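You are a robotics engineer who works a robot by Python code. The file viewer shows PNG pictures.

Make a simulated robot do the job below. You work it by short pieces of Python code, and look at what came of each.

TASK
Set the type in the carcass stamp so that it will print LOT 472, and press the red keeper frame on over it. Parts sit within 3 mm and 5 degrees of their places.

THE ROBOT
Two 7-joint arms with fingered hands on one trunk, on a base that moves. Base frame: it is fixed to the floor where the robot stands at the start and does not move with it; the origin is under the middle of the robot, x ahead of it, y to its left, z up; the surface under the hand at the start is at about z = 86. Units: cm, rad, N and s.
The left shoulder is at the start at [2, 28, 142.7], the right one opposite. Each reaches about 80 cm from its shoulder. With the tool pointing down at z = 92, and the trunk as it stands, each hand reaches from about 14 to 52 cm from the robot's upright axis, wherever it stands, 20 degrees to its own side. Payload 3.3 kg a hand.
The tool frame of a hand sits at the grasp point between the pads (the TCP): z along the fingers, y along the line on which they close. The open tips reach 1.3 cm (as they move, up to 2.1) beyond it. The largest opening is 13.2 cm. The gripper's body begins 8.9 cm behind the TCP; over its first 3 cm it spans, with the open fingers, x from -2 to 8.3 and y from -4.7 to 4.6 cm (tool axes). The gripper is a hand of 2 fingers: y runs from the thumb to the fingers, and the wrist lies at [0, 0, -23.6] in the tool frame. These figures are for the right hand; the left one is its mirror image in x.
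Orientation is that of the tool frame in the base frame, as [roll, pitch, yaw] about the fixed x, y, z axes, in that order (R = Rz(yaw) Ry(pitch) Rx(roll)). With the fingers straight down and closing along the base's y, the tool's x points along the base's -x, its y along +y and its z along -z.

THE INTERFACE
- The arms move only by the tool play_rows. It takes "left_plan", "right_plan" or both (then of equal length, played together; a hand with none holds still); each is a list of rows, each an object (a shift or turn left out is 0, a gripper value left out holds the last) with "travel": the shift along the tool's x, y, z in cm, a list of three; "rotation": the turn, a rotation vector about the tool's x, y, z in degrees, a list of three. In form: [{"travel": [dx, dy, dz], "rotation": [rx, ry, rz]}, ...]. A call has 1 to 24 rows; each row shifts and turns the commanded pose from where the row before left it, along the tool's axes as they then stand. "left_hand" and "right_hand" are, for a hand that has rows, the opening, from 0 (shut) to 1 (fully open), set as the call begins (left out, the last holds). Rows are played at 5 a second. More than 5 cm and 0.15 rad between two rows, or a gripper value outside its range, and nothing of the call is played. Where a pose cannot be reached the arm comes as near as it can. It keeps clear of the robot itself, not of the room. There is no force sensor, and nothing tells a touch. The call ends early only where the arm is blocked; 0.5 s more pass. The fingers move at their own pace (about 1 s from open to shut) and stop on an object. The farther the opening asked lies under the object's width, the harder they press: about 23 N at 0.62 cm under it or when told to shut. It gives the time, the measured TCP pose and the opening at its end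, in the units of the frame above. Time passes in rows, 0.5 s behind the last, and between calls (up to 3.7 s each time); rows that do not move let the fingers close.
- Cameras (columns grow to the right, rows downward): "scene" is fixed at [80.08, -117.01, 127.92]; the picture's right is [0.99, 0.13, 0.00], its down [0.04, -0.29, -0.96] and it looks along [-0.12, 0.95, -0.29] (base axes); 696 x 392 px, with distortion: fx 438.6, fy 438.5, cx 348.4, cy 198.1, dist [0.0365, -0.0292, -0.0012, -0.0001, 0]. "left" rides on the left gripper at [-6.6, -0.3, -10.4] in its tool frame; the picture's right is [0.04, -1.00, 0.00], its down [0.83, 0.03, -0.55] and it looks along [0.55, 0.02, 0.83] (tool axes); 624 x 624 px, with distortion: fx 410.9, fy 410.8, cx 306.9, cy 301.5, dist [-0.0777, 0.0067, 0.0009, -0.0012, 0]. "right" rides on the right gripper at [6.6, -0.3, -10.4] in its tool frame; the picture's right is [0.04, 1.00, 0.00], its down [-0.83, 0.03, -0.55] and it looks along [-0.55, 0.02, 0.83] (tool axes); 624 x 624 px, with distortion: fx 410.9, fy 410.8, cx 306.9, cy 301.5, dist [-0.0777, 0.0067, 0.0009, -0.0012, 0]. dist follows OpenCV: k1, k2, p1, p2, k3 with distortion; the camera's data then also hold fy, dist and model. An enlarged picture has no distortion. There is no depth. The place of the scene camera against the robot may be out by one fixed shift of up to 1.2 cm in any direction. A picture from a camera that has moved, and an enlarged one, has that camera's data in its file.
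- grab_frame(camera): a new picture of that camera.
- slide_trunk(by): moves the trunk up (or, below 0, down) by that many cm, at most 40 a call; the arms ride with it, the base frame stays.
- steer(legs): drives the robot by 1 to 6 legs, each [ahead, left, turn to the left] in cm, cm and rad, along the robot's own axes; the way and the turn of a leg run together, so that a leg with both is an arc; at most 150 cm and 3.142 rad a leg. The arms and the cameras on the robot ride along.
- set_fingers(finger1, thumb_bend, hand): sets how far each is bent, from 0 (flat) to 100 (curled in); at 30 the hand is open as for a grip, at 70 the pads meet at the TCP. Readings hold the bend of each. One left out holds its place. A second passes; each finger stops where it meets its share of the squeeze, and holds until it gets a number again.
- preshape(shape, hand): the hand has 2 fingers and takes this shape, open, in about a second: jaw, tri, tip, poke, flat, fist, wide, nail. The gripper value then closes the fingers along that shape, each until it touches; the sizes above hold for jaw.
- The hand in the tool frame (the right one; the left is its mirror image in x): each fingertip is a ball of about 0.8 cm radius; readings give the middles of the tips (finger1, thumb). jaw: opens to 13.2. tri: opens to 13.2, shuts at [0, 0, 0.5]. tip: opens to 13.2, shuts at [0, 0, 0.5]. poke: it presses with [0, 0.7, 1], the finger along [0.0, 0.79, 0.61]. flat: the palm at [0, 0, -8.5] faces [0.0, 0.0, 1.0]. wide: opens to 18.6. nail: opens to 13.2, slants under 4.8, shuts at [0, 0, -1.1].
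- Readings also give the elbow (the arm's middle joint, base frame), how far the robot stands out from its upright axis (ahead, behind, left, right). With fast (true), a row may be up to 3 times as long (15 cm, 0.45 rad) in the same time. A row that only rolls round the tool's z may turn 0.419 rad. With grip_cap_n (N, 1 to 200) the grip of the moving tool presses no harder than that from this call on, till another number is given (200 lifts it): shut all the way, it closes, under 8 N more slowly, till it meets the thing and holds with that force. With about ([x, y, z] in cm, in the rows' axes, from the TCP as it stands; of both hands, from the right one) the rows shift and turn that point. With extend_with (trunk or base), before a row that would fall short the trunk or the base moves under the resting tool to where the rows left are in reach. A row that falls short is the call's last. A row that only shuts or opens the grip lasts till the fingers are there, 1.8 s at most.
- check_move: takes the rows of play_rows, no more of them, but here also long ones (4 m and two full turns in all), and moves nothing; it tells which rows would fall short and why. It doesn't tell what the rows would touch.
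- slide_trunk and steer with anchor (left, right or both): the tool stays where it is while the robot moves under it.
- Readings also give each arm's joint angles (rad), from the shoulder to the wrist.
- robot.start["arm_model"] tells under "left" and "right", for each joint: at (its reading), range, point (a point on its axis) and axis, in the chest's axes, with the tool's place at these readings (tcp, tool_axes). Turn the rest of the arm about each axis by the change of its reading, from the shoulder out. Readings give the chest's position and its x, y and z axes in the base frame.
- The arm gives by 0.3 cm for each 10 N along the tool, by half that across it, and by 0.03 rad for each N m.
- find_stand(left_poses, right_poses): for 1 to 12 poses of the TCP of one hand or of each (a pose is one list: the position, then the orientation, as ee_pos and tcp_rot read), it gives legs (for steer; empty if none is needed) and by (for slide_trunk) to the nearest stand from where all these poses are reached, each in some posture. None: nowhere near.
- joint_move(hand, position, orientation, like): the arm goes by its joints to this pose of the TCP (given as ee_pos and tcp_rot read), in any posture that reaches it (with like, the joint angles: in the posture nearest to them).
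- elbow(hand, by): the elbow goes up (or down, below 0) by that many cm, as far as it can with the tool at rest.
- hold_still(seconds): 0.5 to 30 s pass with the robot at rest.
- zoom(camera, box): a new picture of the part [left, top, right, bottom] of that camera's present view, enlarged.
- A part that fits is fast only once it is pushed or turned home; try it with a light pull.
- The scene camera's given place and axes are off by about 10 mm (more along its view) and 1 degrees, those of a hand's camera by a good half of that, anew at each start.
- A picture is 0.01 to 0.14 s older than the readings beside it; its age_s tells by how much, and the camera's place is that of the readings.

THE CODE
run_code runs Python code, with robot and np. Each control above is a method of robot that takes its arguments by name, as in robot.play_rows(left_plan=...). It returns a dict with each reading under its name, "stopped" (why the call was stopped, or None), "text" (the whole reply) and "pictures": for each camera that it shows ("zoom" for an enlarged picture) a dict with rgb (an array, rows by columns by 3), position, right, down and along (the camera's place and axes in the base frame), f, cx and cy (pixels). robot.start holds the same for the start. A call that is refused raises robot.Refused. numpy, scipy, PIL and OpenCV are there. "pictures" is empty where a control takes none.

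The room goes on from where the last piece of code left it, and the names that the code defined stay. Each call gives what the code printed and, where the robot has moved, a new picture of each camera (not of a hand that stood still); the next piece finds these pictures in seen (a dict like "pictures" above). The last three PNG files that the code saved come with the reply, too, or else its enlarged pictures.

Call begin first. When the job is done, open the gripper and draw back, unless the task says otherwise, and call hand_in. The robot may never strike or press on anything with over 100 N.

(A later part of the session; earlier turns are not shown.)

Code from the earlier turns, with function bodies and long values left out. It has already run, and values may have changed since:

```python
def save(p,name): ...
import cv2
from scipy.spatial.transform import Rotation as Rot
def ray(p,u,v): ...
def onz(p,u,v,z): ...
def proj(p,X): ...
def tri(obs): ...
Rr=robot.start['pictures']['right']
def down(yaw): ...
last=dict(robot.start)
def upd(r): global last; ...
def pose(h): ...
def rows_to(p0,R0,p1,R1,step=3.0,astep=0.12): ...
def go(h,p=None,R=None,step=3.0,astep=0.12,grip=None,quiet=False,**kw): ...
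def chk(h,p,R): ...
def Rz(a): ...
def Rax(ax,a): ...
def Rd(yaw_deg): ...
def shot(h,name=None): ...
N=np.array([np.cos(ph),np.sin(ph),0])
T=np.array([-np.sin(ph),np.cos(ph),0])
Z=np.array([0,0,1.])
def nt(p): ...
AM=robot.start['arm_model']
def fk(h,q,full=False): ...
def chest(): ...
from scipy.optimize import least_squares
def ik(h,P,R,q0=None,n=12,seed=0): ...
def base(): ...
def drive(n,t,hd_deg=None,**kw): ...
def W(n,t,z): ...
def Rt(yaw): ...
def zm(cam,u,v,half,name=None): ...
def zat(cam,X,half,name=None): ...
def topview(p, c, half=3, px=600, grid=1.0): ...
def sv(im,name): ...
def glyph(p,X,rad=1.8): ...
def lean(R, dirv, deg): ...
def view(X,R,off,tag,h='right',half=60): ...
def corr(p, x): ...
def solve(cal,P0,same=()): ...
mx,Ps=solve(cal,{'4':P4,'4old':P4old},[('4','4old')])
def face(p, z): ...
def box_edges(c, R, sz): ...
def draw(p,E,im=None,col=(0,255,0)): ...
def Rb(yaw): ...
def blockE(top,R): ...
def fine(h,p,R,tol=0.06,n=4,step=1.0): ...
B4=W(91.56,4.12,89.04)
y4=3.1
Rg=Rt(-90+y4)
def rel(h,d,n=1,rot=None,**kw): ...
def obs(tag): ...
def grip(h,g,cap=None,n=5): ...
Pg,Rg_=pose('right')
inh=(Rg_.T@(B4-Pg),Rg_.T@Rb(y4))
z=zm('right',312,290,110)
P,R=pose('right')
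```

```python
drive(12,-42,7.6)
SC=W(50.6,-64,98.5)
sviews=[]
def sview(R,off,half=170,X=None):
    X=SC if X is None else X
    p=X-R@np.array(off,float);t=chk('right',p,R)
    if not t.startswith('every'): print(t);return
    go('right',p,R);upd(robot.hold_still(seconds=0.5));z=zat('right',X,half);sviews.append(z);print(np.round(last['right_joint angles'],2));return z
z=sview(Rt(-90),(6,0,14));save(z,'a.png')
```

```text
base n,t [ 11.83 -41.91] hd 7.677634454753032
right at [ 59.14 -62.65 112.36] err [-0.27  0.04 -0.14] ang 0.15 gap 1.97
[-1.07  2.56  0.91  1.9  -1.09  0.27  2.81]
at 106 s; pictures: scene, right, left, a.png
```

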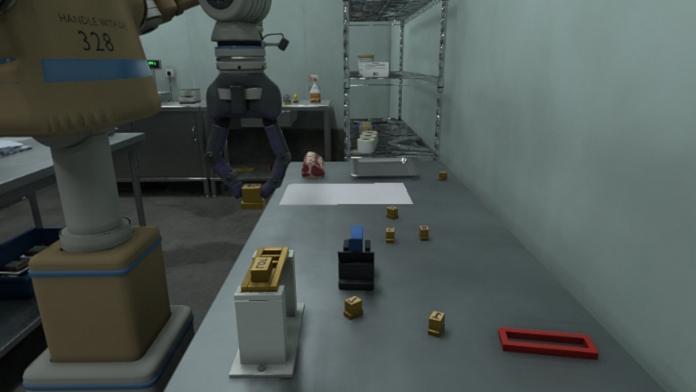

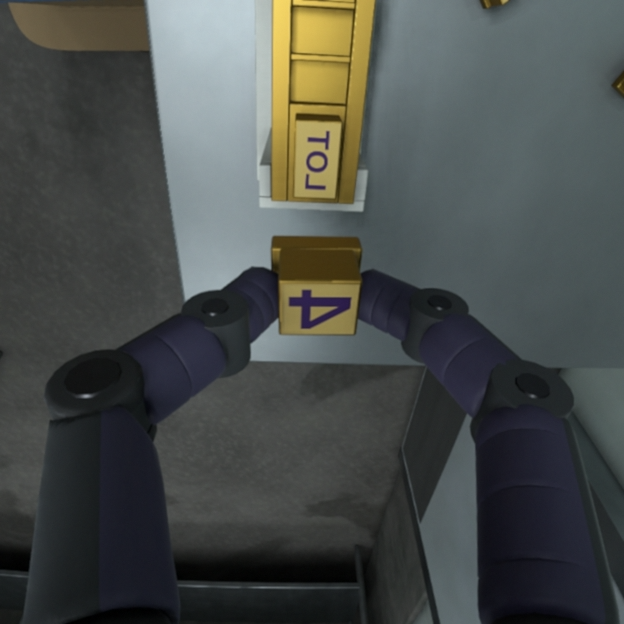

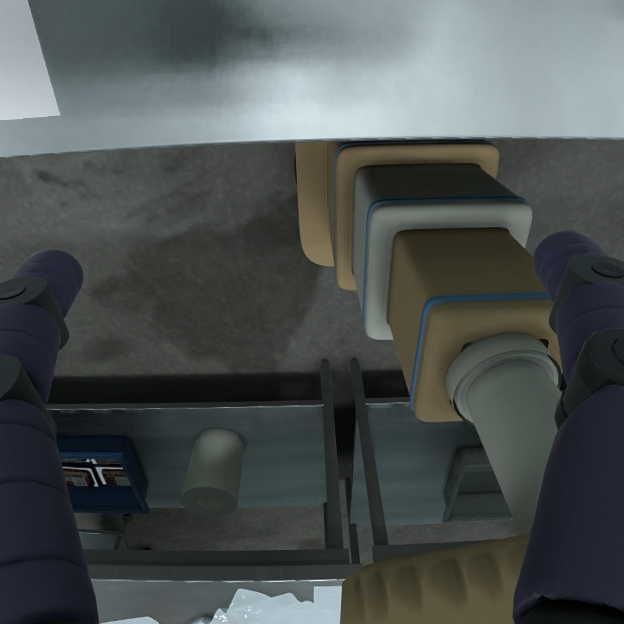

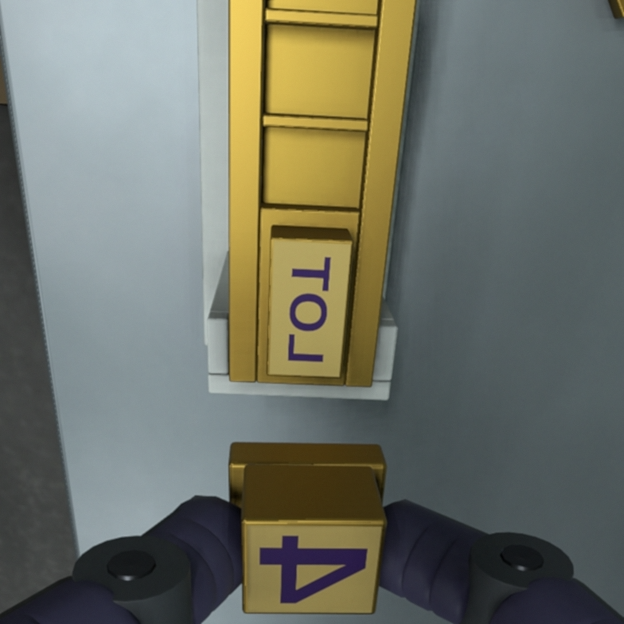

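```python
c,C=chest()
for m,q in ik('right',C.T@(W(50.6,-63,101)-c),C.T@Rt(-90),last['right_joint angles'],n=8)[:4]: print(round(m,2),q,fk('right',q,True)[2][3])
r=upd(robot.elbow(hand='right',by=-6));print(last['right_joint angles'],last['right_elbow'])
a=sview(Rt(-90),(1,0,15),140)
b=sview(Rt(0),(1,0,12),190)
c_=sview(Rt(-45),(0,-3,13),160)
sv(np.hstack([a['rgb'],b['rgb'],c_['rgb']]),'a.png')
```

```text
[-1.15, 2.519, 1.044, 1.883, -1.206, 0.236, 2.78] [48.41, -79.38, 148.97]
right hand would fall short: row 1 (row 1: joint 1, 2 at its end (1 is at the shoulder); short by 3.5 cm and 0.0 rad; another posture of the arm reaches the last pose; with extend_with the robot looks for a place from which the rows are in reach)
right fingertips at the last pose, as now bent (base frame): [[60.6, -57.4, 113.1], [57.2, -57.8, 113.2]]
right hand would fall short: row 2, 3, 4, 5, 6 (row 2: joint 1, 2 at its end (1 is at the shoulder); short by 1.0 cm and 0.192 rad; another posture of the arm reaches the last pose; with extend_with the robot looks for a place from which the rows are in reach)
right fingertips at the last pose, as now bent (base frame): [[59.6, -54.8, 110.0], [60.0, -58.2, 110.1]]
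right hand would fall short: row 1, 2, 3 (row 1: joint 1, 2 at its end (1 is at the shoulder); short by 1.6 cm and 0.122 rad; another posture of the arm reaches the last pose; with extend_with the robot looks for a place from which the rows are in reach)
right fingertips at the last pose, as now bent (base frame): [[61.6, -52.9, 111.1], [59.6, -55.6, 111.2]]
Traceback (most recent call last):
  File "code23", line 8, in <module>
    sv(np.hstack([a['rgb'],b['rgb'],c_['rgb']]),'a.png')
                  ~^^^^^^^
TypeError: 'NoneType' object is not subscriptable
at 106 s; pictures: scene
```

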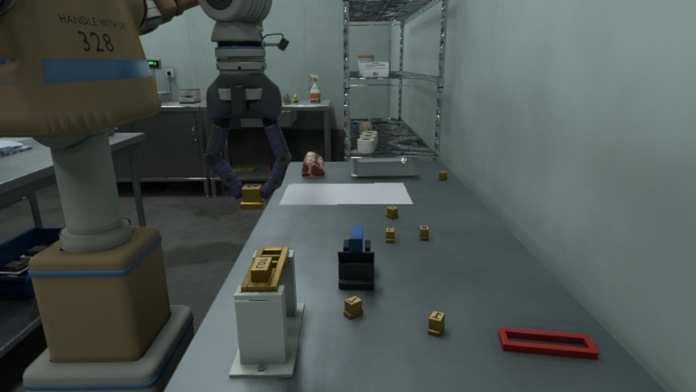

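```python
def ik(h,P,R,q0=None,n=12,seed=0):
    rg=np.array(AM[h]['range']);rs=np.random.RandomState(seed);out=[]
    mid=rg.mean(1);hw=(rg[:,1]-rg[:,0])/2
    for k in range(n):
        q=np.clip(q0,rg[:,0]+.02,rg[:,1]-.02) if (k==0 and q0 is not None) else rs.uniform(rg[:,0]+.1,rg[:,1]-.1)
        def f(q):
            p,r=fk(h,q);return np.r_[p-P,20*Rot.from_matrix(r.T@R).as_rotvec(),0.1*np.exp(-3*(hw-abs(q-mid)))]
        s=least_squares(f,q,bounds=(rg[:,0],rg[:,1]),max_nfev=150)
        if np.linalg.norm(s.fun[:6])<0.2: out.append((np.min(hw-abs(s.x-mid)),s.x))
    out=sorted(out,key=lambda a:-a[0]);u=[]
    for m,q in out:
        if all(np.abs(q-v[1]).max()>0.6 for v in u): u.append((m,q))
    return u
import time;t0=time.time()
c,C=chest()
for dt,dz in ((0,0),(12,0),(20,0),(12,-8)):
  for X in (W(50.6,-63,101),W(50.6,-63,112)):
    print(dt,dz,nt(X))
    for m,q in ik('right',C.T@(X-c-dt*T-dz*Z),C.T@Rt(-90),last['right_joint angles'],n=5): print('   ',round(m,2),q,fk('right',q,True)[2][3])
print(time.time()-t0)
```

```text
0 0 [ 50.6 -63.  101. ]
0 0 [ 50.6 -63.  112. ]
12 0 [ 50.6 -63.  101. ]
12 0 [ 50.6 -63.  112. ]
    0.08 [-1.01  2.49  0.75  1.84 -1.02  0.3   2.66] [ 23.08 -44.    11.33]
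20 0 [ 50.6 -63.  101. ]
    0.0 [-1.15  2.57  0.23  1.66 -0.45  0.26  2.57] [ 25.19 -43.06   7.82]
20 0 [ 50.6 -63.  112. ]
    0.19 [-0.92  2.37  0.54  1.75 -0.97  0.36  2.42] [ 20.29 -46.98  11.65]
    0.0 [2.23 0.   2.57 1.8  0.5  0.46 3.  ] [ 25.9  -29.37  16.14]
12 -8 [ 50.6 -63.  101. ]
    0.06 [-1.08  2.51  0.7   1.83 -0.94  0.25  2.67] [ 24.04 -43.54  10.02]
12 -8 [ 50.6 -63.  112. ]
    0.08 [-0.83  2.48  0.82  1.83 -1.18  0.48  2.62] [ 20.68 -43.93  15.15]
3.565187931060791
at 106 s; pictures: none, as the robot has not moved
```

```python
def at_stand(h,X,R,n0,t0,hd,zc,seeds):
    C=Rz(np.radians(7.6+hd));c=W(n0,t0,zc)+C@np.array([.5,0,0]);best=None
    for q0 in seeds:
        s=ik(h,C.T@(X-c),C.T@R,np.array(q0),n=1)
        if s and (best is None or s[0][0]>best[0]): best=s[0]
    return best
seedsA=[[-0.6,2.2,0.4,1.8,-1,0.4,2.3]];seedsB=[[1.6,0.5,1.5,1.8,1,0.4,2.3]]
t0_=time.time()
for hd in (0,-30,-60,30):
  for n0 in (10,):
    for t0 in (-40,-30,-20,-10):
      for zc in (142,132):
        o=[]
        for sd in (seedsA,seedsB):
            s=at_stand('right',W(50.6,-63,101),Rt(-90),n0,t0,hd,zc,sd)
            o.append(None if s is None else (round(s[0],2),s[1]))
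        if any(o): print(hd,n0,t0,zc,o)
print(time.time()-t0_)
```

```text
0 10 -30 132 [(np.float64(0.02), array([-1.1 ,  2.54,  0.71,  1.71, -0.94,  0.31,  2.61])), None]
0 10 -20 132 [(np.float64(0.13), array([-1.02,  2.42,  0.47,  1.58, -0.86,  0.4 ,  2.35])), None]
0 10 -10 142 [None, (np.float64(0.0), array([1.72, 0.38, 2.57, 1.14, 0.6 , 0.51, 3.  ]))]
0 10 -10 132 [(np.float64(0.13), array([-1.02,  2.38,  0.25,  1.31, -0.74,  0.59,  2.11])), (np.float64(0.09), array([2.02, 0.33, 2.48, 1.34, 0.58, 0.63, 2.92]))]
30 10 -40 142 [(np.float64(0.0), array([-1.13,  2.12,  0.34,  2.19, -0.72, -0.24,  3.  ])), None]
30 10 -30 142 [(np.float64(0.41), array([-0.26,  1.7 , -0.42,  2.1 , -0.91, -0.21,  2.54])), (np.float64(0.08), array([ 1.85,  0.39,  2.36,  2.12,  0.65, -0.17,  2.92]))]
30 10 -30 132 [(np.float64(0.22), array([ 0.08,  2.01, -0.57,  2.3 , -0.93,  0.04,  2.69])), (np.float64(0.18), array([2.19, 0.26, 2.11, 2.3 , 0.68, 0.06, 2.82]))]
30 10 -20 142 [(np.float64(0.6), array([ 0.33,  1.84, -1.23,  1.91, -0.67, -0.01,  2.22])), (np.float64(0.29), array([2.03, 0.78, 2.28, 1.92, 0.5 , 0.02, 2.66]))]
30 10 -20 132 [(np.float64(0.44), array([ 0.45,  2.09, -1.08,  2.07, -0.86,  0.16,  2.27])), (np.float64(0.4), array([2.32, 0.57, 1.95, 2.09, 0.58, 0.2 , 2.6 ]))]
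30 10 -10 142 [(np.float64(0.7), array([ 0.29,  1.87, -1.42,  1.6 , -0.45,  0.26,  2.02])), (np.float64(0.44), array([2.36, 1.11, 2.12, 1.61, 0.28, 0.29, 2.42]))]
30 10 -10 132 [(np.float64(0.45), array([ 0.48,  2.11, -1.31,  1.73, -0.75,  0.36,  1.95])), (np.float64(0.47), array([2.41, 0.82, 1.78, 1.75, 0.62, 0.39, 2.53]))]
6.424010753631592
at 106 s; pictures: none, as the robot has not moved
```

```python
seedsA=[[0.3,1.9,-1.2,1.9,-0.6,0.1,2.2]]
for hd in (30,45,60,90):
  for n0 in (6,14):
    for t0 in (-45,-35,-25):
      for zc in (140,):
        o=[]
        for X,R in ((W(50.6,-63,101),Rt(-90)),(W(50.6,-63,112),Rt(-90)),(W(64,-59,88.7),Rt(-90))):
            s=at_stand('right',X,R,n0,t0,hd,zc,seedsA)
            o.append(None if s is None else (round(float(s[0]),2),s[1]))
        if o[0] and o[0][0]>0.25: print(hd,n0,t0,zc,o[0],[x and x[0] for x in o[1:]])
q=corr(Rr,mx);P7=onz(q,179,330,89);print(nt(P7));sv(topview(q,P7),'a.png')
```

```text
30 6 -35 140 (0.27, array([ 1.58,  1.42, -1.99,  2.02, -1.2 , -0.17,  2.66])) [0.17, 0.53]
30 6 -25 140 (0.6, array([-0.12,  1.81, -0.6 ,  1.92, -0.82,  0.01,  2.38])) [0.45, 0.59]
30 14 -25 140 (0.31, array([ 0.42,  1.88, -1.24,  2.21, -0.75, -0.18,  2.4 ])) [0.14, 0.63]
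45 6 -35 140 (0.3, array([ 0.68,  1.89, -1.46,  2.21, -0.82, -0.2 ,  2.62])) [0.13, 0.63]
45 6 -25 140 (0.49, array([ 0.5 ,  2.05, -1.65,  2.02, -0.43,  0.01,  2.31])) [0.22, 0.78]
45 14 -25 140 (0.27, array([-0.18,  2.05, -1.65,  2.24,  0.25, -0.17,  2.28])) [0.11, 0.64]
60 6 -35 140 (0.27, array([-0.12,  2.04, -1.72,  2.24,  0.25, -0.17,  2.5 ])) [0.11, 0.41]
60 6 -25 140 (0.53, array([-0.36,  1.87, -1.98,  1.93,  0.74,  0.02,  2.47])) [0.4, 0.35]
60 14 -25 140 (0.42, array([-0.55,  1.69, -2.06,  2.09,  1.05, -0.16,  2.24])) [0.08, 0.38]
[ 63.07 -59.07  89.  ]
at 106 s; pictures: a.png
```

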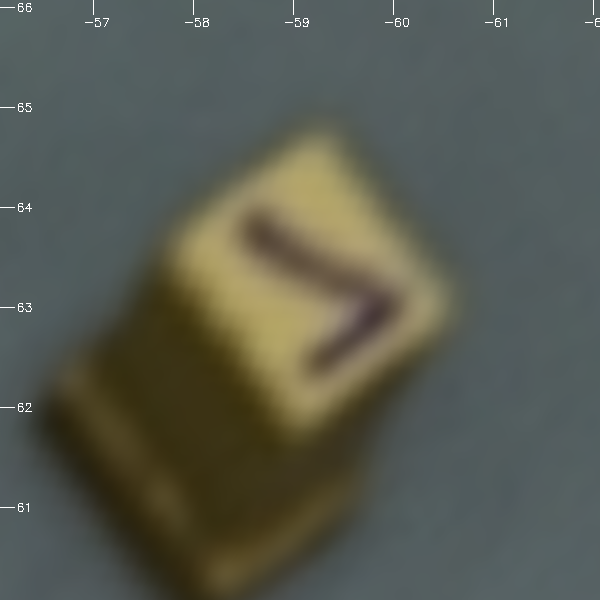

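```python
drive(7,-25,7.6+35)
print(nt(pose('right')[0]))
print(chk('right',W(50.6,-65,113),Rt(-90)))
```

```text
base n,t [  7.05 -25.77] hd 42.79994729627249
[ 54.59 -26.31 112.5 ]
every row is in reach
right fingertips at the last pose, as now bent (base frame): [[60.4, -57.5, 112.5], [57.1, -58.0, 112.6]]
at 109 s; pictures: scene, right, left
```

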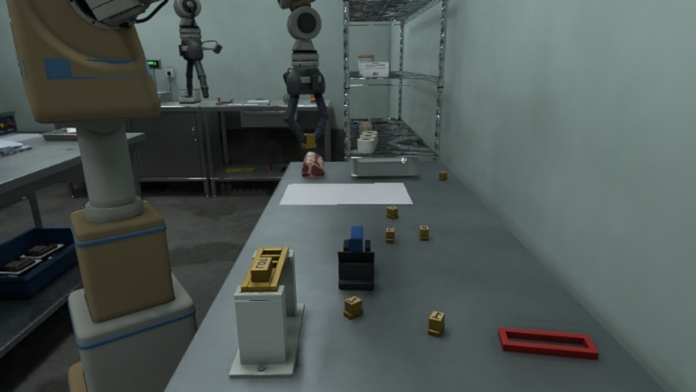

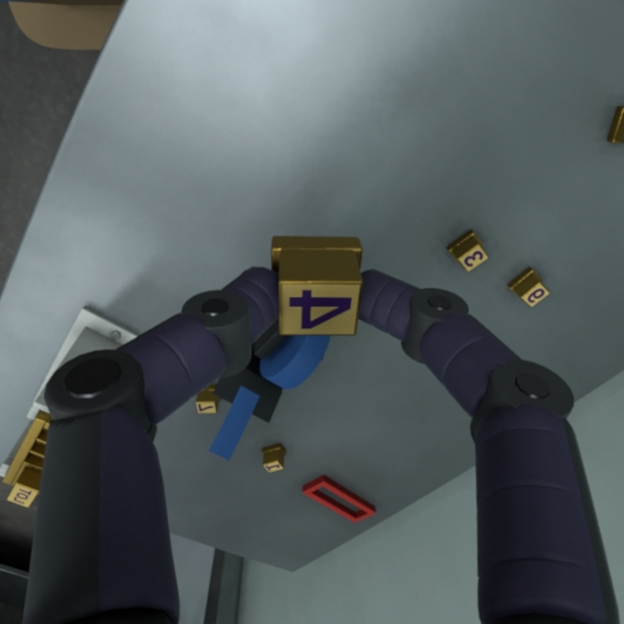

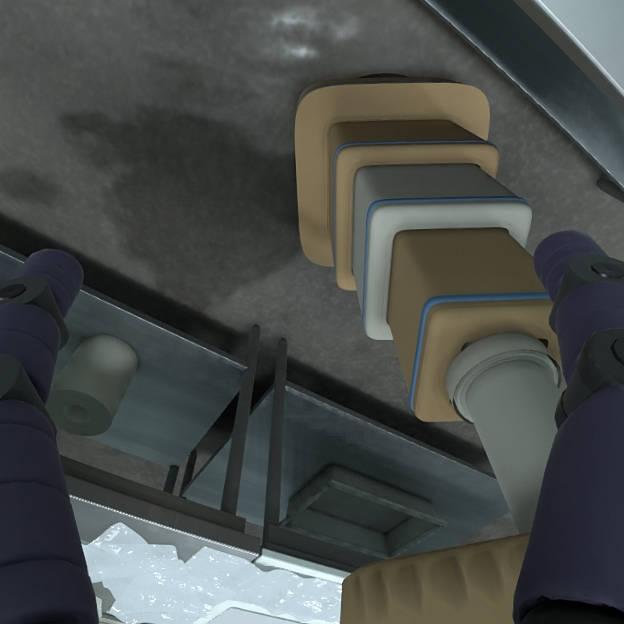

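```python
sviews=[]
a=sview(Rt(-90),(2,0,15),140)
b=sview(Rt(0),(1,0,12),190)
c_=sview(Rt(-45),(1,-3,13),160)
sv(np.hstack([x['rgb'] for x in (a,b,c_) if x is not None]),'a.png')
```

```text
right at [ 58.81 -58.78 113.54] err [-0.07 -0.05  0.04] ang 0.49 gap 1.87
[ 0.57  2.22 -1.07  2.13 -0.97  0.26  2.32]
right at [ 59.62 -56.59 110.27] err [ 0.01  0.02 -0.23] ang 0.64 gap 1.87
[ 0.42  2.14 -1.04  2.13 -0.84  0.17  0.84]
right at [ 61.41 -55.1  111.53] err [ 0.17 -0.13  0.03] ang 0.57 gap 1.87
[ 0.43  2.08 -0.9   2.09 -1.    0.2   1.65]
at 120 s; pictures: scene, right, a.png
```

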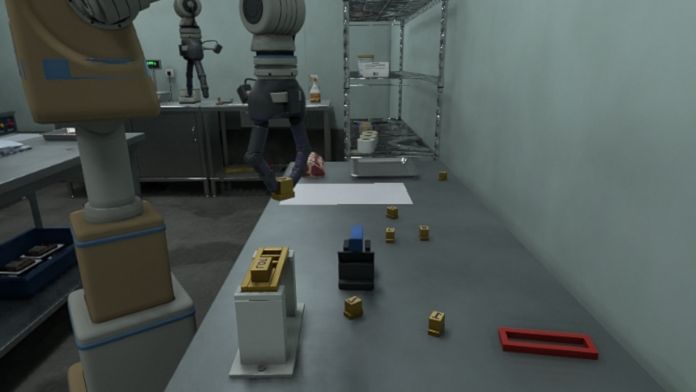

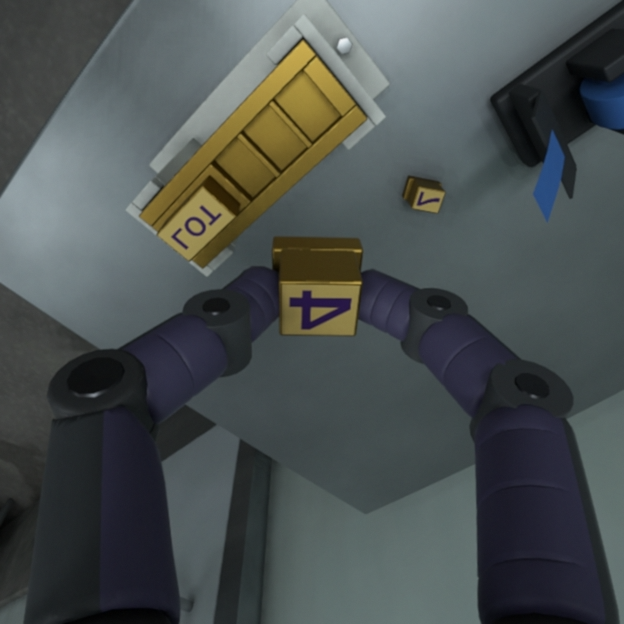

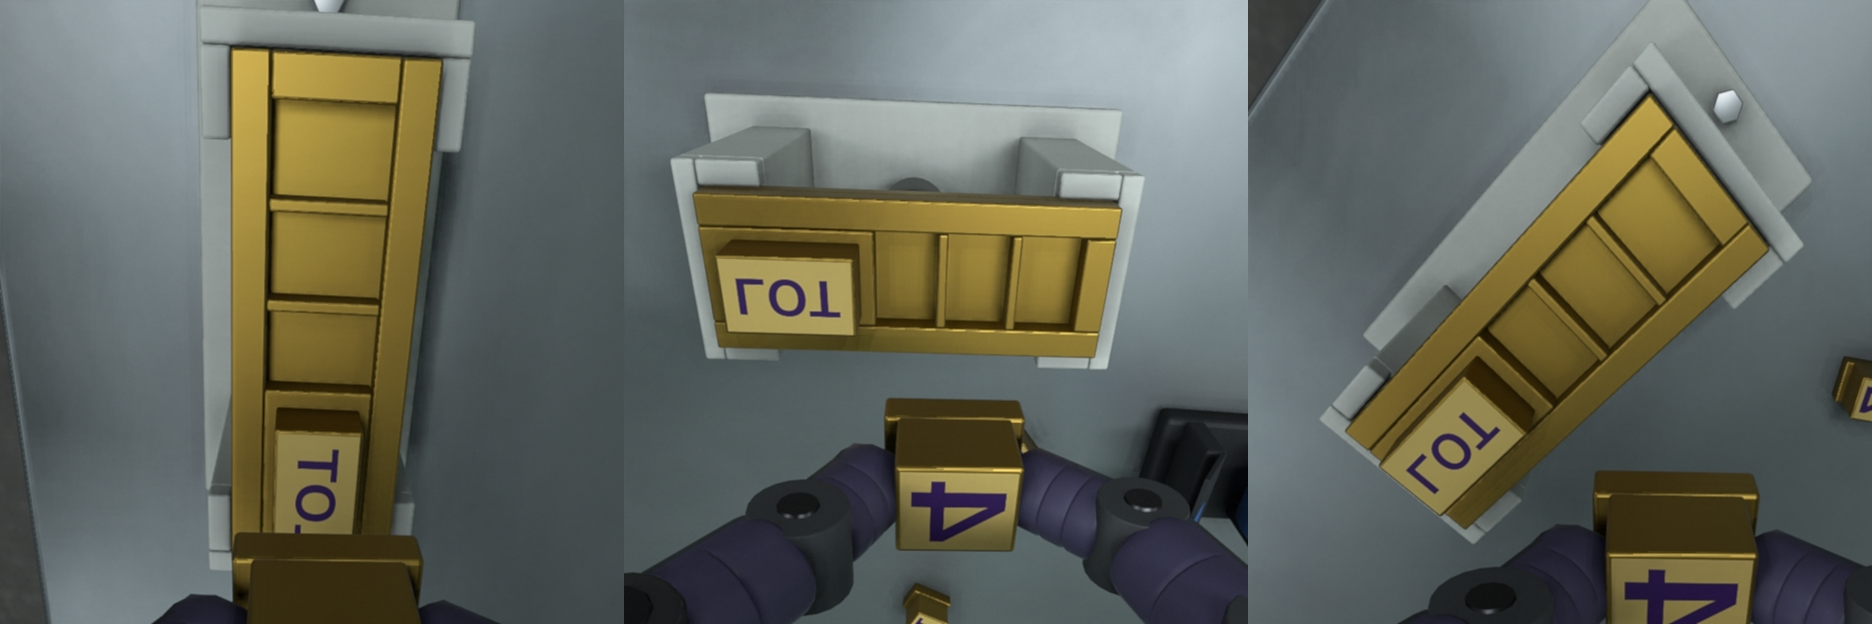

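```python
qa,qb,qc=[corr(x,mx) for x in (a,b,c_)]
for o in ([(qa,232,48),(qb,496,209),(qc,401,96)],[(qa,442,59),(qb,472,357),(qc,521,245)],[(qb,71,196),(qc,98,431)],[(qb,95,347),(qc,219,529)],[(qa,275,430),(qb,229,260),(qc,217,378)],[(qa,268,299),(qb,316,235),(qc,280,286)]):
    X,e=tri(o);print(nt(X),e)
```

```text
[ 48.27 -58.32  98.78] [0.14, 0.06, 0.18]
[ 53.25 -58.32  98.73] [0.16, 0.05, 0.21]
[ 47.96 -71.4   99.7 ] [0.07, 0.07]
[ 52.86 -71.68  99.25] [0.04, 0.04]
[ 49.44 -66.68 101.13] [0.11, 0.02, 0.12]
[ 49.16 -64.01  98.78] [0.24, 0.05, 0.22]
at 120 s; pictures: none, as the robot has not moved
```

```python
SC=W(50.7,-63,98.9)
sviews=[]
vs=[sview(Rt(-90),off,150) for off in [(2,-5,11),(2,5,11),(-6,6,9),(1,0,8)]]
sv(np.vstack([np.hstack([topview(corr(x,mx),W(50.7,-63,98.9),6,px=700) for x in vs[i:i+2]]) for i in (0,2)]),'a.png')
```

```text
right at [ 63.72 -56.96 109.84] err [-0.09  0.1  -0.06] ang 0.33 gap 1.94
[ 0.47  2.   -0.95  1.92 -1.04  0.21  2.3 ]
right at [ 53.85 -58.52 110.03] err [-0.05 -0.14  0.13] ang 0.19 gap 1.95
[ 0.62  2.24 -1.29  2.31 -0.83  0.07  2.37]
right at [ 51.91 -50.61 107.83] err [ 0.06 -0.02 -0.07] ang 0.37 gap 1.95
[ 0.53  2.02 -1.05  2.51 -0.97 -0.13  2.75]
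right at [ 58.95 -56.51 107.3 ] err [0.23 0.22 0.4 ] ang 0.11 gap 1.95
[ 0.52  2.04 -1.15  2.13 -0.88  0.06  2.4 ]
at 127 s; pictures: scene, right, a.png
```

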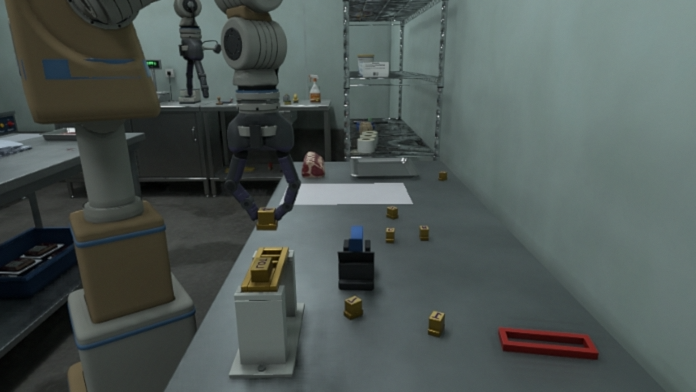

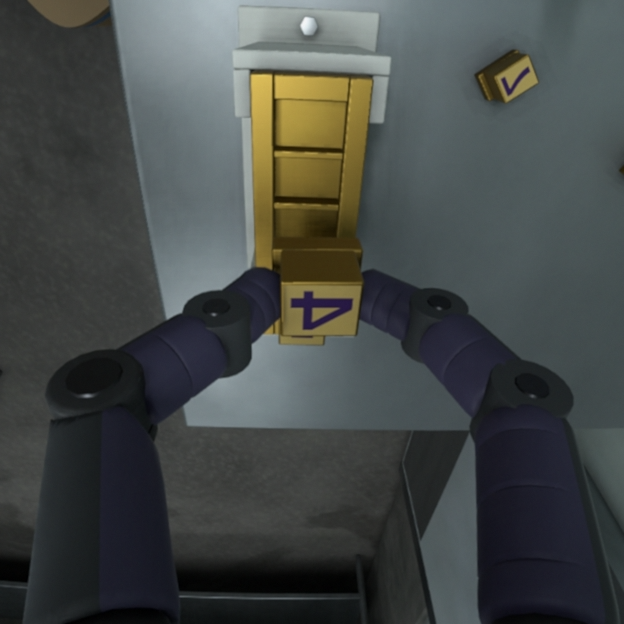

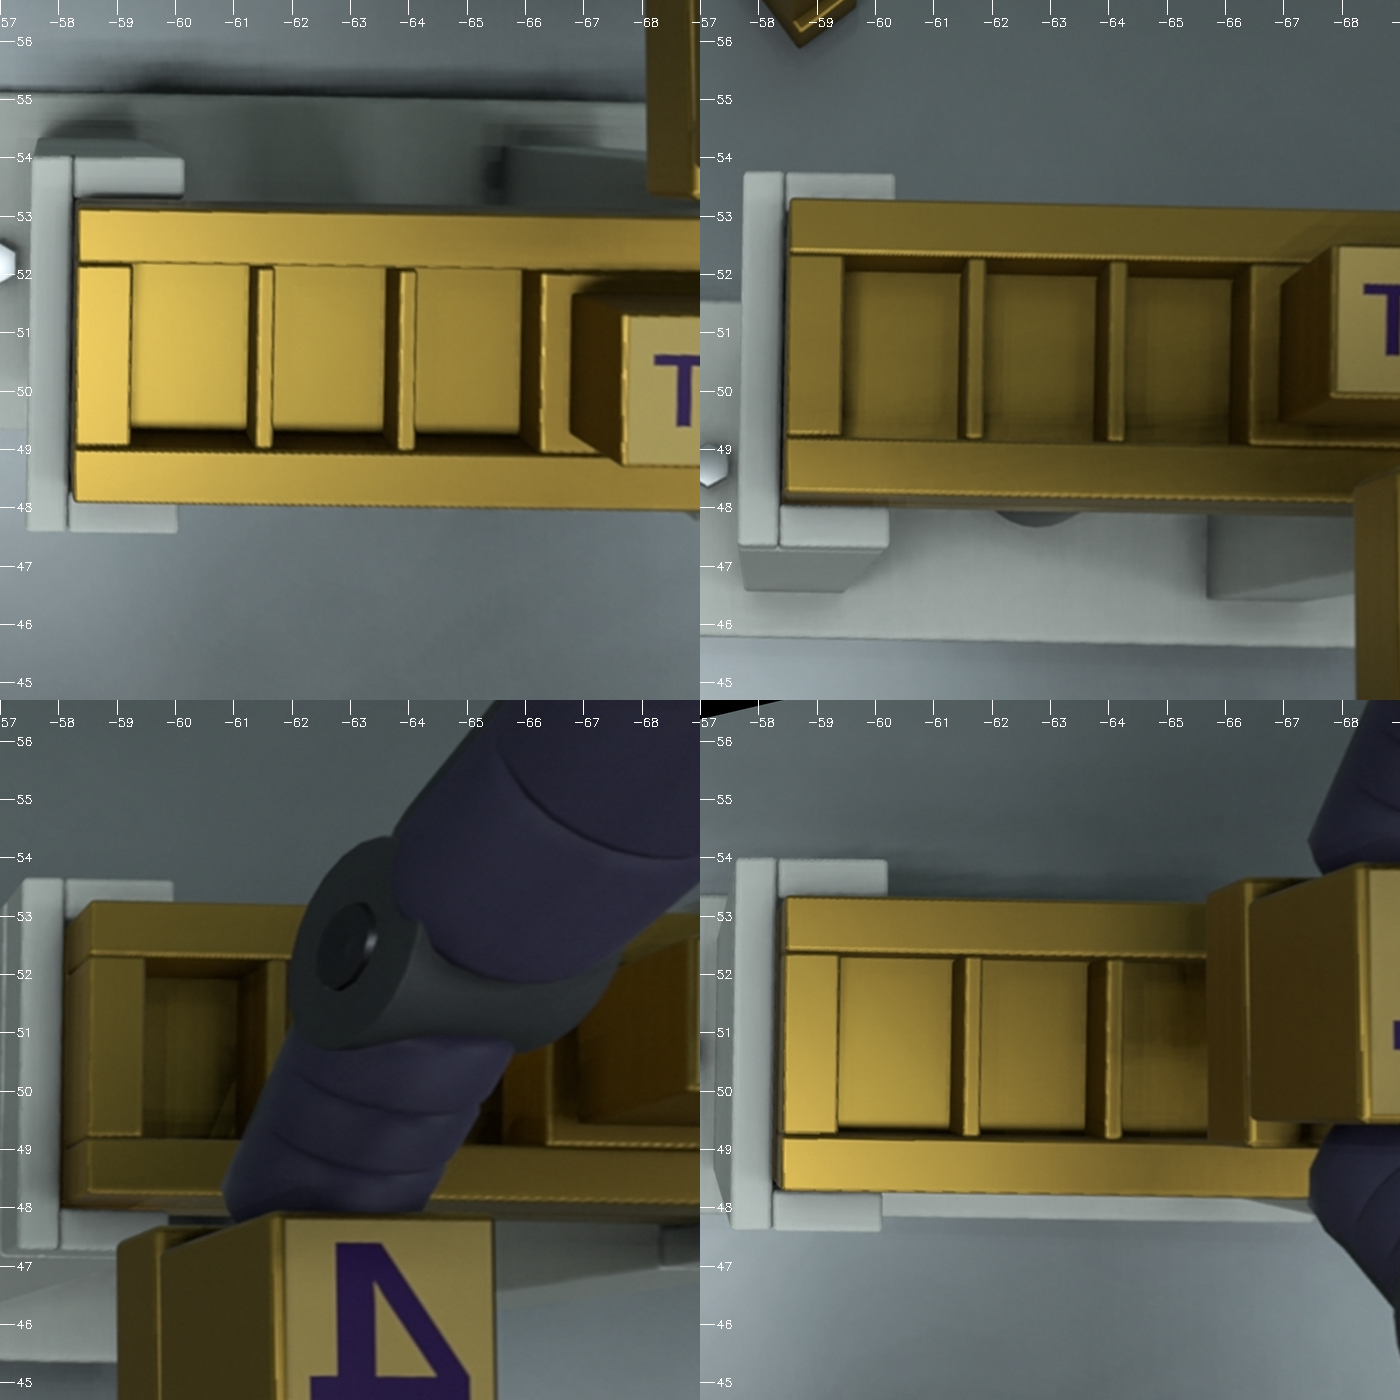

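```python
def blockE(top,R): return box_edges(top-R[:,2]*1.0,R,(2.4,2.0,2.0))+box_edges(top-R[:,2]*2.5,R,(3.0,2.0,1.0))
def toolcam(p):
    # corrected camera, expressed in the tool frame (nominal mount, free of reading noise)
    q=dict(p);a=np.array([-0.55,0.02,0.83]);
    return q
r=robot.grab_frame(camera='right');print([k for k in r.keys()])
pz=r['pictures']['right'];P,R=pose('right')
print(R.T@(pz['position']-P),R.T@pz['right'],R.T@pz['down'],R.T@pz['along'])
for x in sviews[:4]:
    P,R=x['tool'];print(np.round(R.T@(x['position']-P),3).tolist(),np.round(R.T@x['right'],4).tolist(),np.round(R.T@x['along'],4).tolist())
z=zm('right',319,287,60);P,R=pose('right');sv(np.hstack([z['rgb'],draw(corr(z,mx),blockE(P+R@inh[0],R@inh[1]))]),'a.png');print(inh)
```

```text
['stopped', 'text', 'taken', 'pictures']
[  6.59  -0.29 -10.35] [ 0.04  1.   -0.  ] [-0.83  0.03 -0.55] [-0.55  0.02  0.83]
[6.556, -0.344, -10.665] [0.0398, 0.9992, -0.0] [-0.5514, 0.0218, 0.834]
[6.597, -0.391, -10.483] [0.0405, 0.9991, 0.0] [-0.5523, 0.0224, 0.8333]
[6.73, -0.169, -10.558] [0.0432, 0.9991, 0.0007] [-0.5521, 0.0233, 0.8335]
[6.588, -0.287, -10.35] [0.0409, 0.9991, -0.0008] [-0.552, 0.0233, 0.8335]
(array([-0.05, -0.06, -0.47]), array([[-0.,  1., -0.],
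       [ 1.,  0., -0.],
       [-0., -0., -1.]]))
at 127 s; pictures: a.png
```

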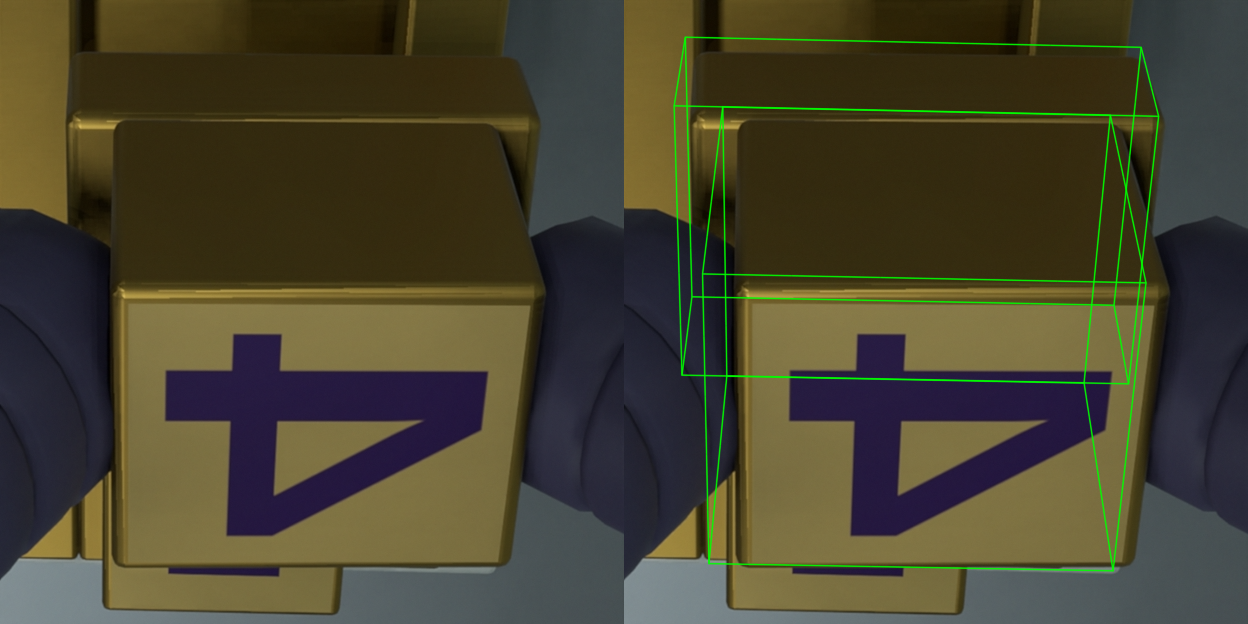

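```python
P,R=pose('right')
CP=R.T@(pz['position']-P);CA=R.T@np.stack([pz['right'],pz['down'],pz['along']],1)
def toolof(p):
    A=np.stack([p['right'],p['down'],p['along']],1);R=A@np.linalg.inv(CA);R=Rot.from_matrix(R).as_matrix()
    return np.array(p['position'])-R@CP,R
def fitpose(q,pts,uv,t0,R0,wr=0.05):
    pts=np.array(pts,float);uv=np.array(uv,float)
    def f(x):
        R=Rot.from_rotvec(x[3:]).as_matrix()@R0
        return np.r_[(proj(q,t0+x[:3]+pts@R.T)-uv).ravel()/2,x[3:]/wr,x[:3]/np.array([1,1,1.])]
    s=least_squares(f,np.zeros(6));print('res px',(s.fun[:-6]*2).round(0))
    return t0+s.x[:3],Rot.from_rotvec(s.x[3:]).as_matrix()@R0
BP=[(-1.2,1,0),(1.2,1,0),(1.2,-1,0),(-1.2,-1,0),(-1.5,1,-2),(1.5,1,-2),(-1.5,1,-3),(1.5,1,-3)]
P,R=toolof(z)
tb,Rb_=fitpose(corr(z,mx),BP,[(111,283),(547,289),(513,571),(112,566),(66,114),(541,118),(72,50),(521,55)],P+R@inh[0],R@inh[1])
inh=(R.T@(tb-P),R.T@Rb_);print(inh[0],np.degrees(Rot.from_matrix(inh[1]@np.array([[0,1,0],[1,0,0],[0,0,-1.]]).T).as_rotvec()))
ys=-0.8;Rs=Rb(ys);ZS=99.1
PK=[W(50.63,-65.17,ZS)+Rs[:,1]*2.43*i for i in range(3)]
def pocketE(c): 
    v=[c+Rs@np.array([a*1.575,b*1.075,0]) for a,b in((-1,-1),(1,-1),(1,1),(-1,1))]
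    return [(v[i],v[(i+1)%4]) for i in range(4)]
def tool_for(top,Rblk):
    R=Rblk@inh[1].T;return top-R@inh[0],R
Pt,Rt_=tool_for(PK[0]+Z*3.7,Rs)
print(np.degrees(Rot.from_matrix(Rt_@Rt(-90+ys).T).as_rotvec()))
go('right',Pt+Z*2+T*0.3,Rt_,step=1.5)
go('right',Pt,Rt_,step=0.7)
upd(robot.hold_still(seconds=1))
def look(half=75,u=319,v=250):
    z=zm('right',u,v,half);q=corr(z,mx);P,R=toolof(z)
    im=draw(q,blockE(P+R@inh[0],R@inh[1])[12:]);im=draw(q,sum([pocketE(c) for c in PK],[]),im,(255,0,0))
    sv(np.hstack([z['rgb'],im]),'a.png');print('block bottom by reading',nt(P+R@inh[0]-3*R@inh[1][:,2]))
    r=robot.zoom(camera='scene',box=[212,232,328,297]);save(r['pictures']['zoom'],'b.png');return z
z=look(110,319,230)
```

```text
res px [ 0.  0. -0. -3. -3. -2.  0.  3.  1.  2.  3.  3. -1. -2. -0. -2.]
[-0.17  0.1  -0.34] [1.86 0.15 0.48]
[ 0.07 -1.87  0.48]
right at [ 58.48 -57.53 104.34] err [-0.17 -0.08 -0.12] ang 0.29 gap 1.95
right at [ 58.4  -57.74 102.31] err [-0.29  0.01 -0.15] ang 0.29 gap 1.95
block bottom by reading [ 50.32 -65.09  99.9 ]
at 130 s; pictures: scene, right, a.png, b.png
```

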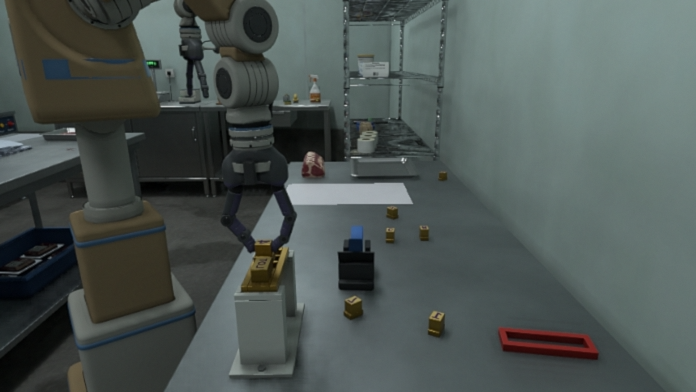

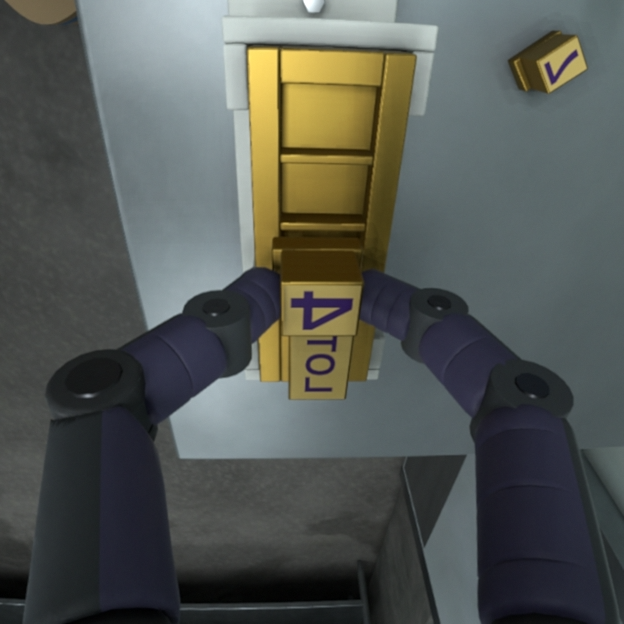

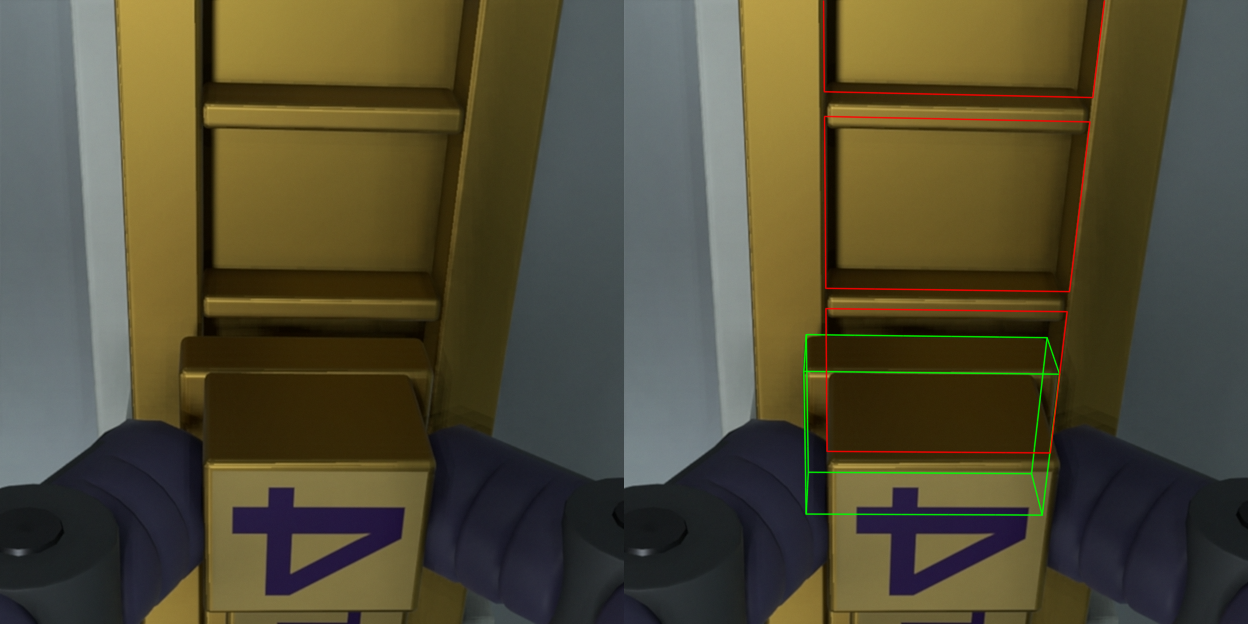

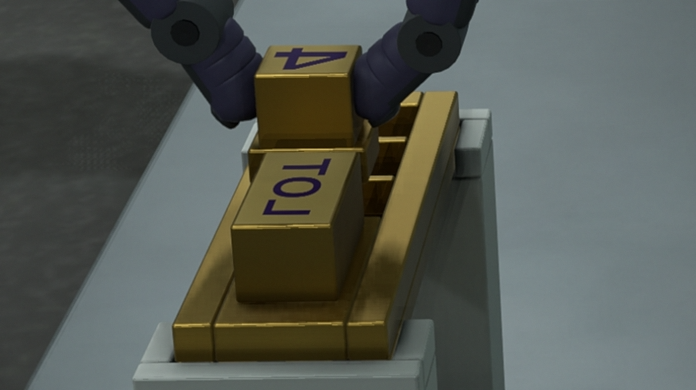

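```python
def stampE(o=None):
    o=PK[0] if o is None else o
    E=sum([pocketE(o+Rs[:,1]*2.43*i) for i in range(3)],[])
    f=lambda x,y,z:o+Rs@np.array([x,y,z])
    v=[f(-2.5,-6.85,0),f(2.5,-6.85,0),f(2.5,6.85,0),f(-2.5,6.85,0)]
    E+=[(v[i],v[(i+1)%4]) for i in range(4)]
    return E+box_edges(f(0,-3.85,1.0),Rs,(2.4,4.6,2.0))
def look(half=110,u=319,v=230,shift=None):
    z=zm('right',u,v,half);q=corr(z,mx);P,R=toolof(z);B=blockE(P+R@inh[0],R@inh[1])
    im=draw(q,B[12:]);im=draw(q,stampE(),im,(255,0,0))
    sv(np.hstack([z['rgb'],im]),'a.png');print('block bottom by reading',nt(P+R@inh[0]-3*R@inh[1][:,2]))
    s=robot.zoom(camera='scene',box=[212,232,328,297])['pictures']['zoom'];s2=dict(s)
    d=np.array([174,327])-proj(s,PK[0]+Rs@np.array([-2.5,-6.85,0]))[0];s2['cx']+=d[0];s2['cy']+=d[1]
    im=draw(s2,B);im=draw(s2,stampE(),im,(255,0,0))
    sv(cv2.resize(np.hstack([s['rgb'],im]),None,fx=1.4,fy=1.4,interpolation=cv2.INTER_CUBIC),'b.png');return z,s
rel('right',0.27*N+0.05*T);rel('right',-0.45*Z,2);upd(robot.hold_still(seconds=1))
z,s=look()
```

```text
block bottom by reading [ 50.73 -65.08  99.3 ]
at 132 s; pictures: scene, right, a.png, b.png
```

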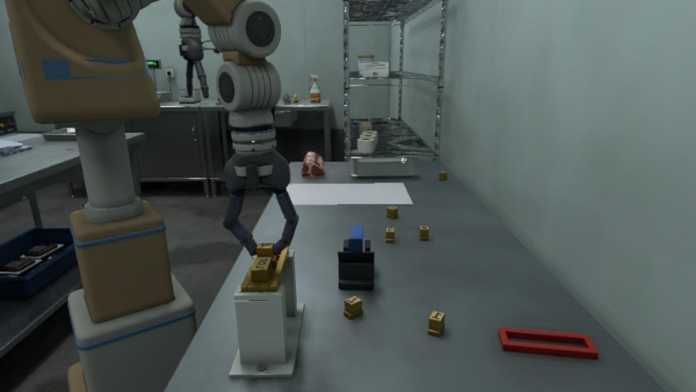

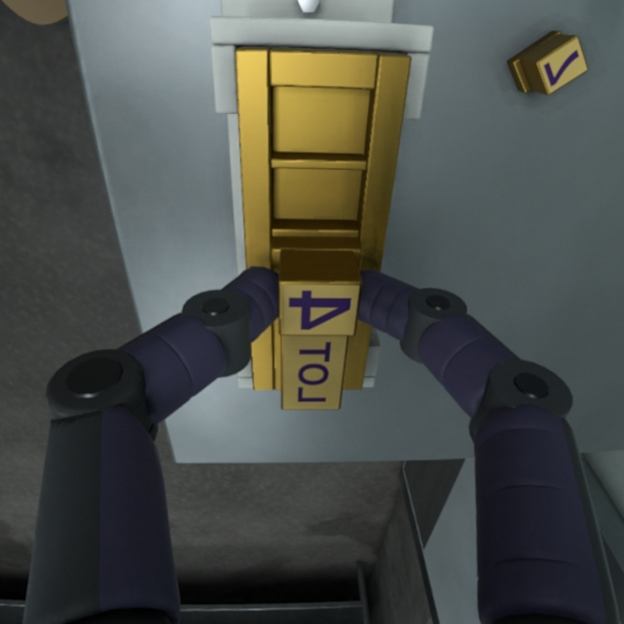

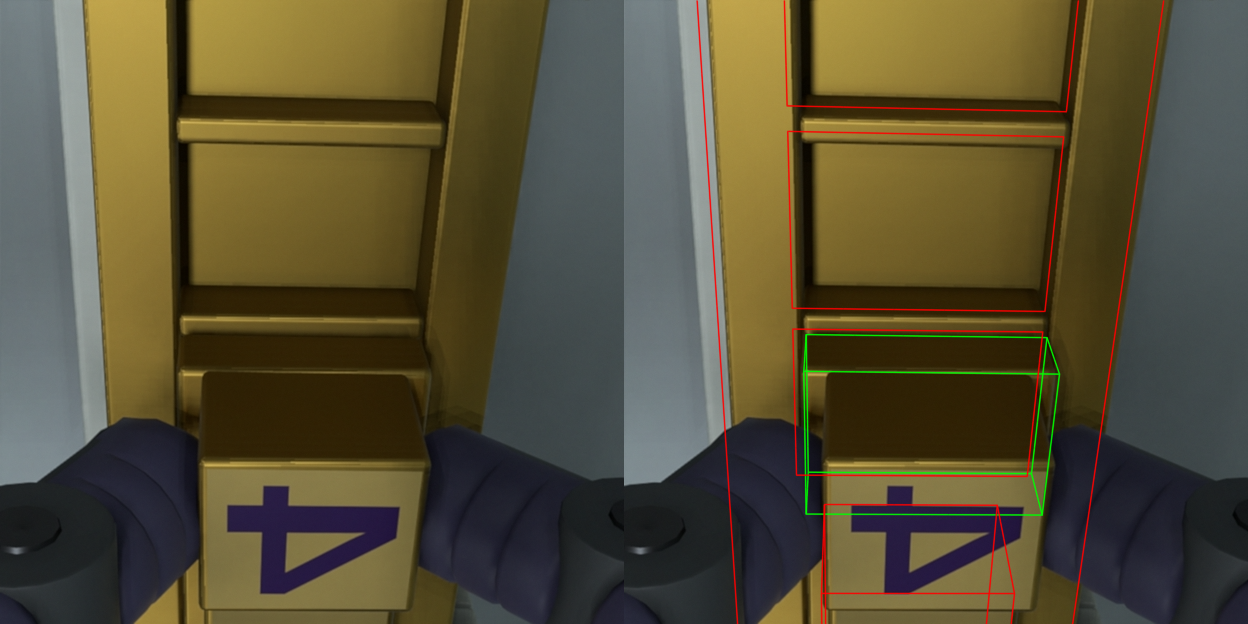

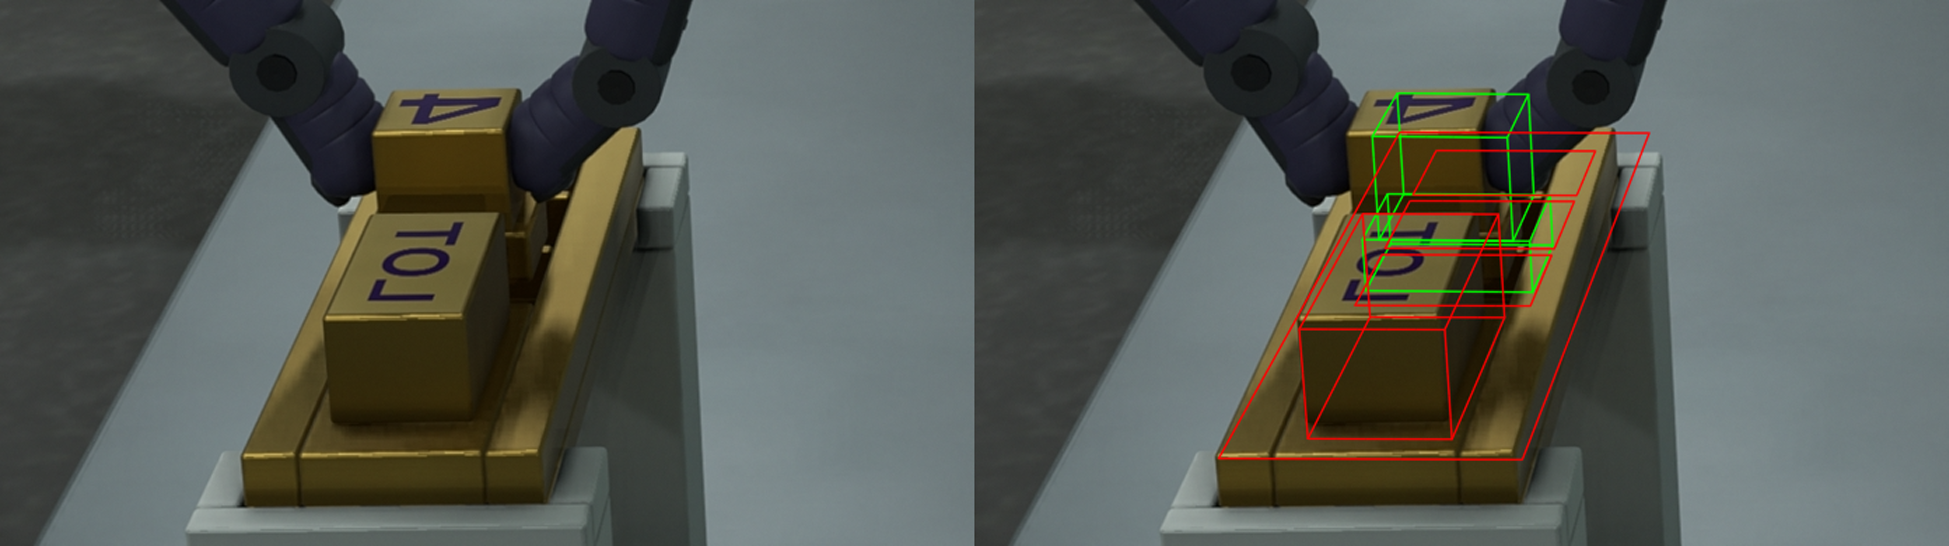

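```python
rel('right',-0.18*T-0.02*N);rel('right',-0.25*Z,2);upd(robot.hold_still(seconds=1))
z,s=look(70,319,250)
```

```text
block bottom by reading [ 50.92 -65.2   99.1 ]
at 134 s; pictures: scene, a.png, b.png
```

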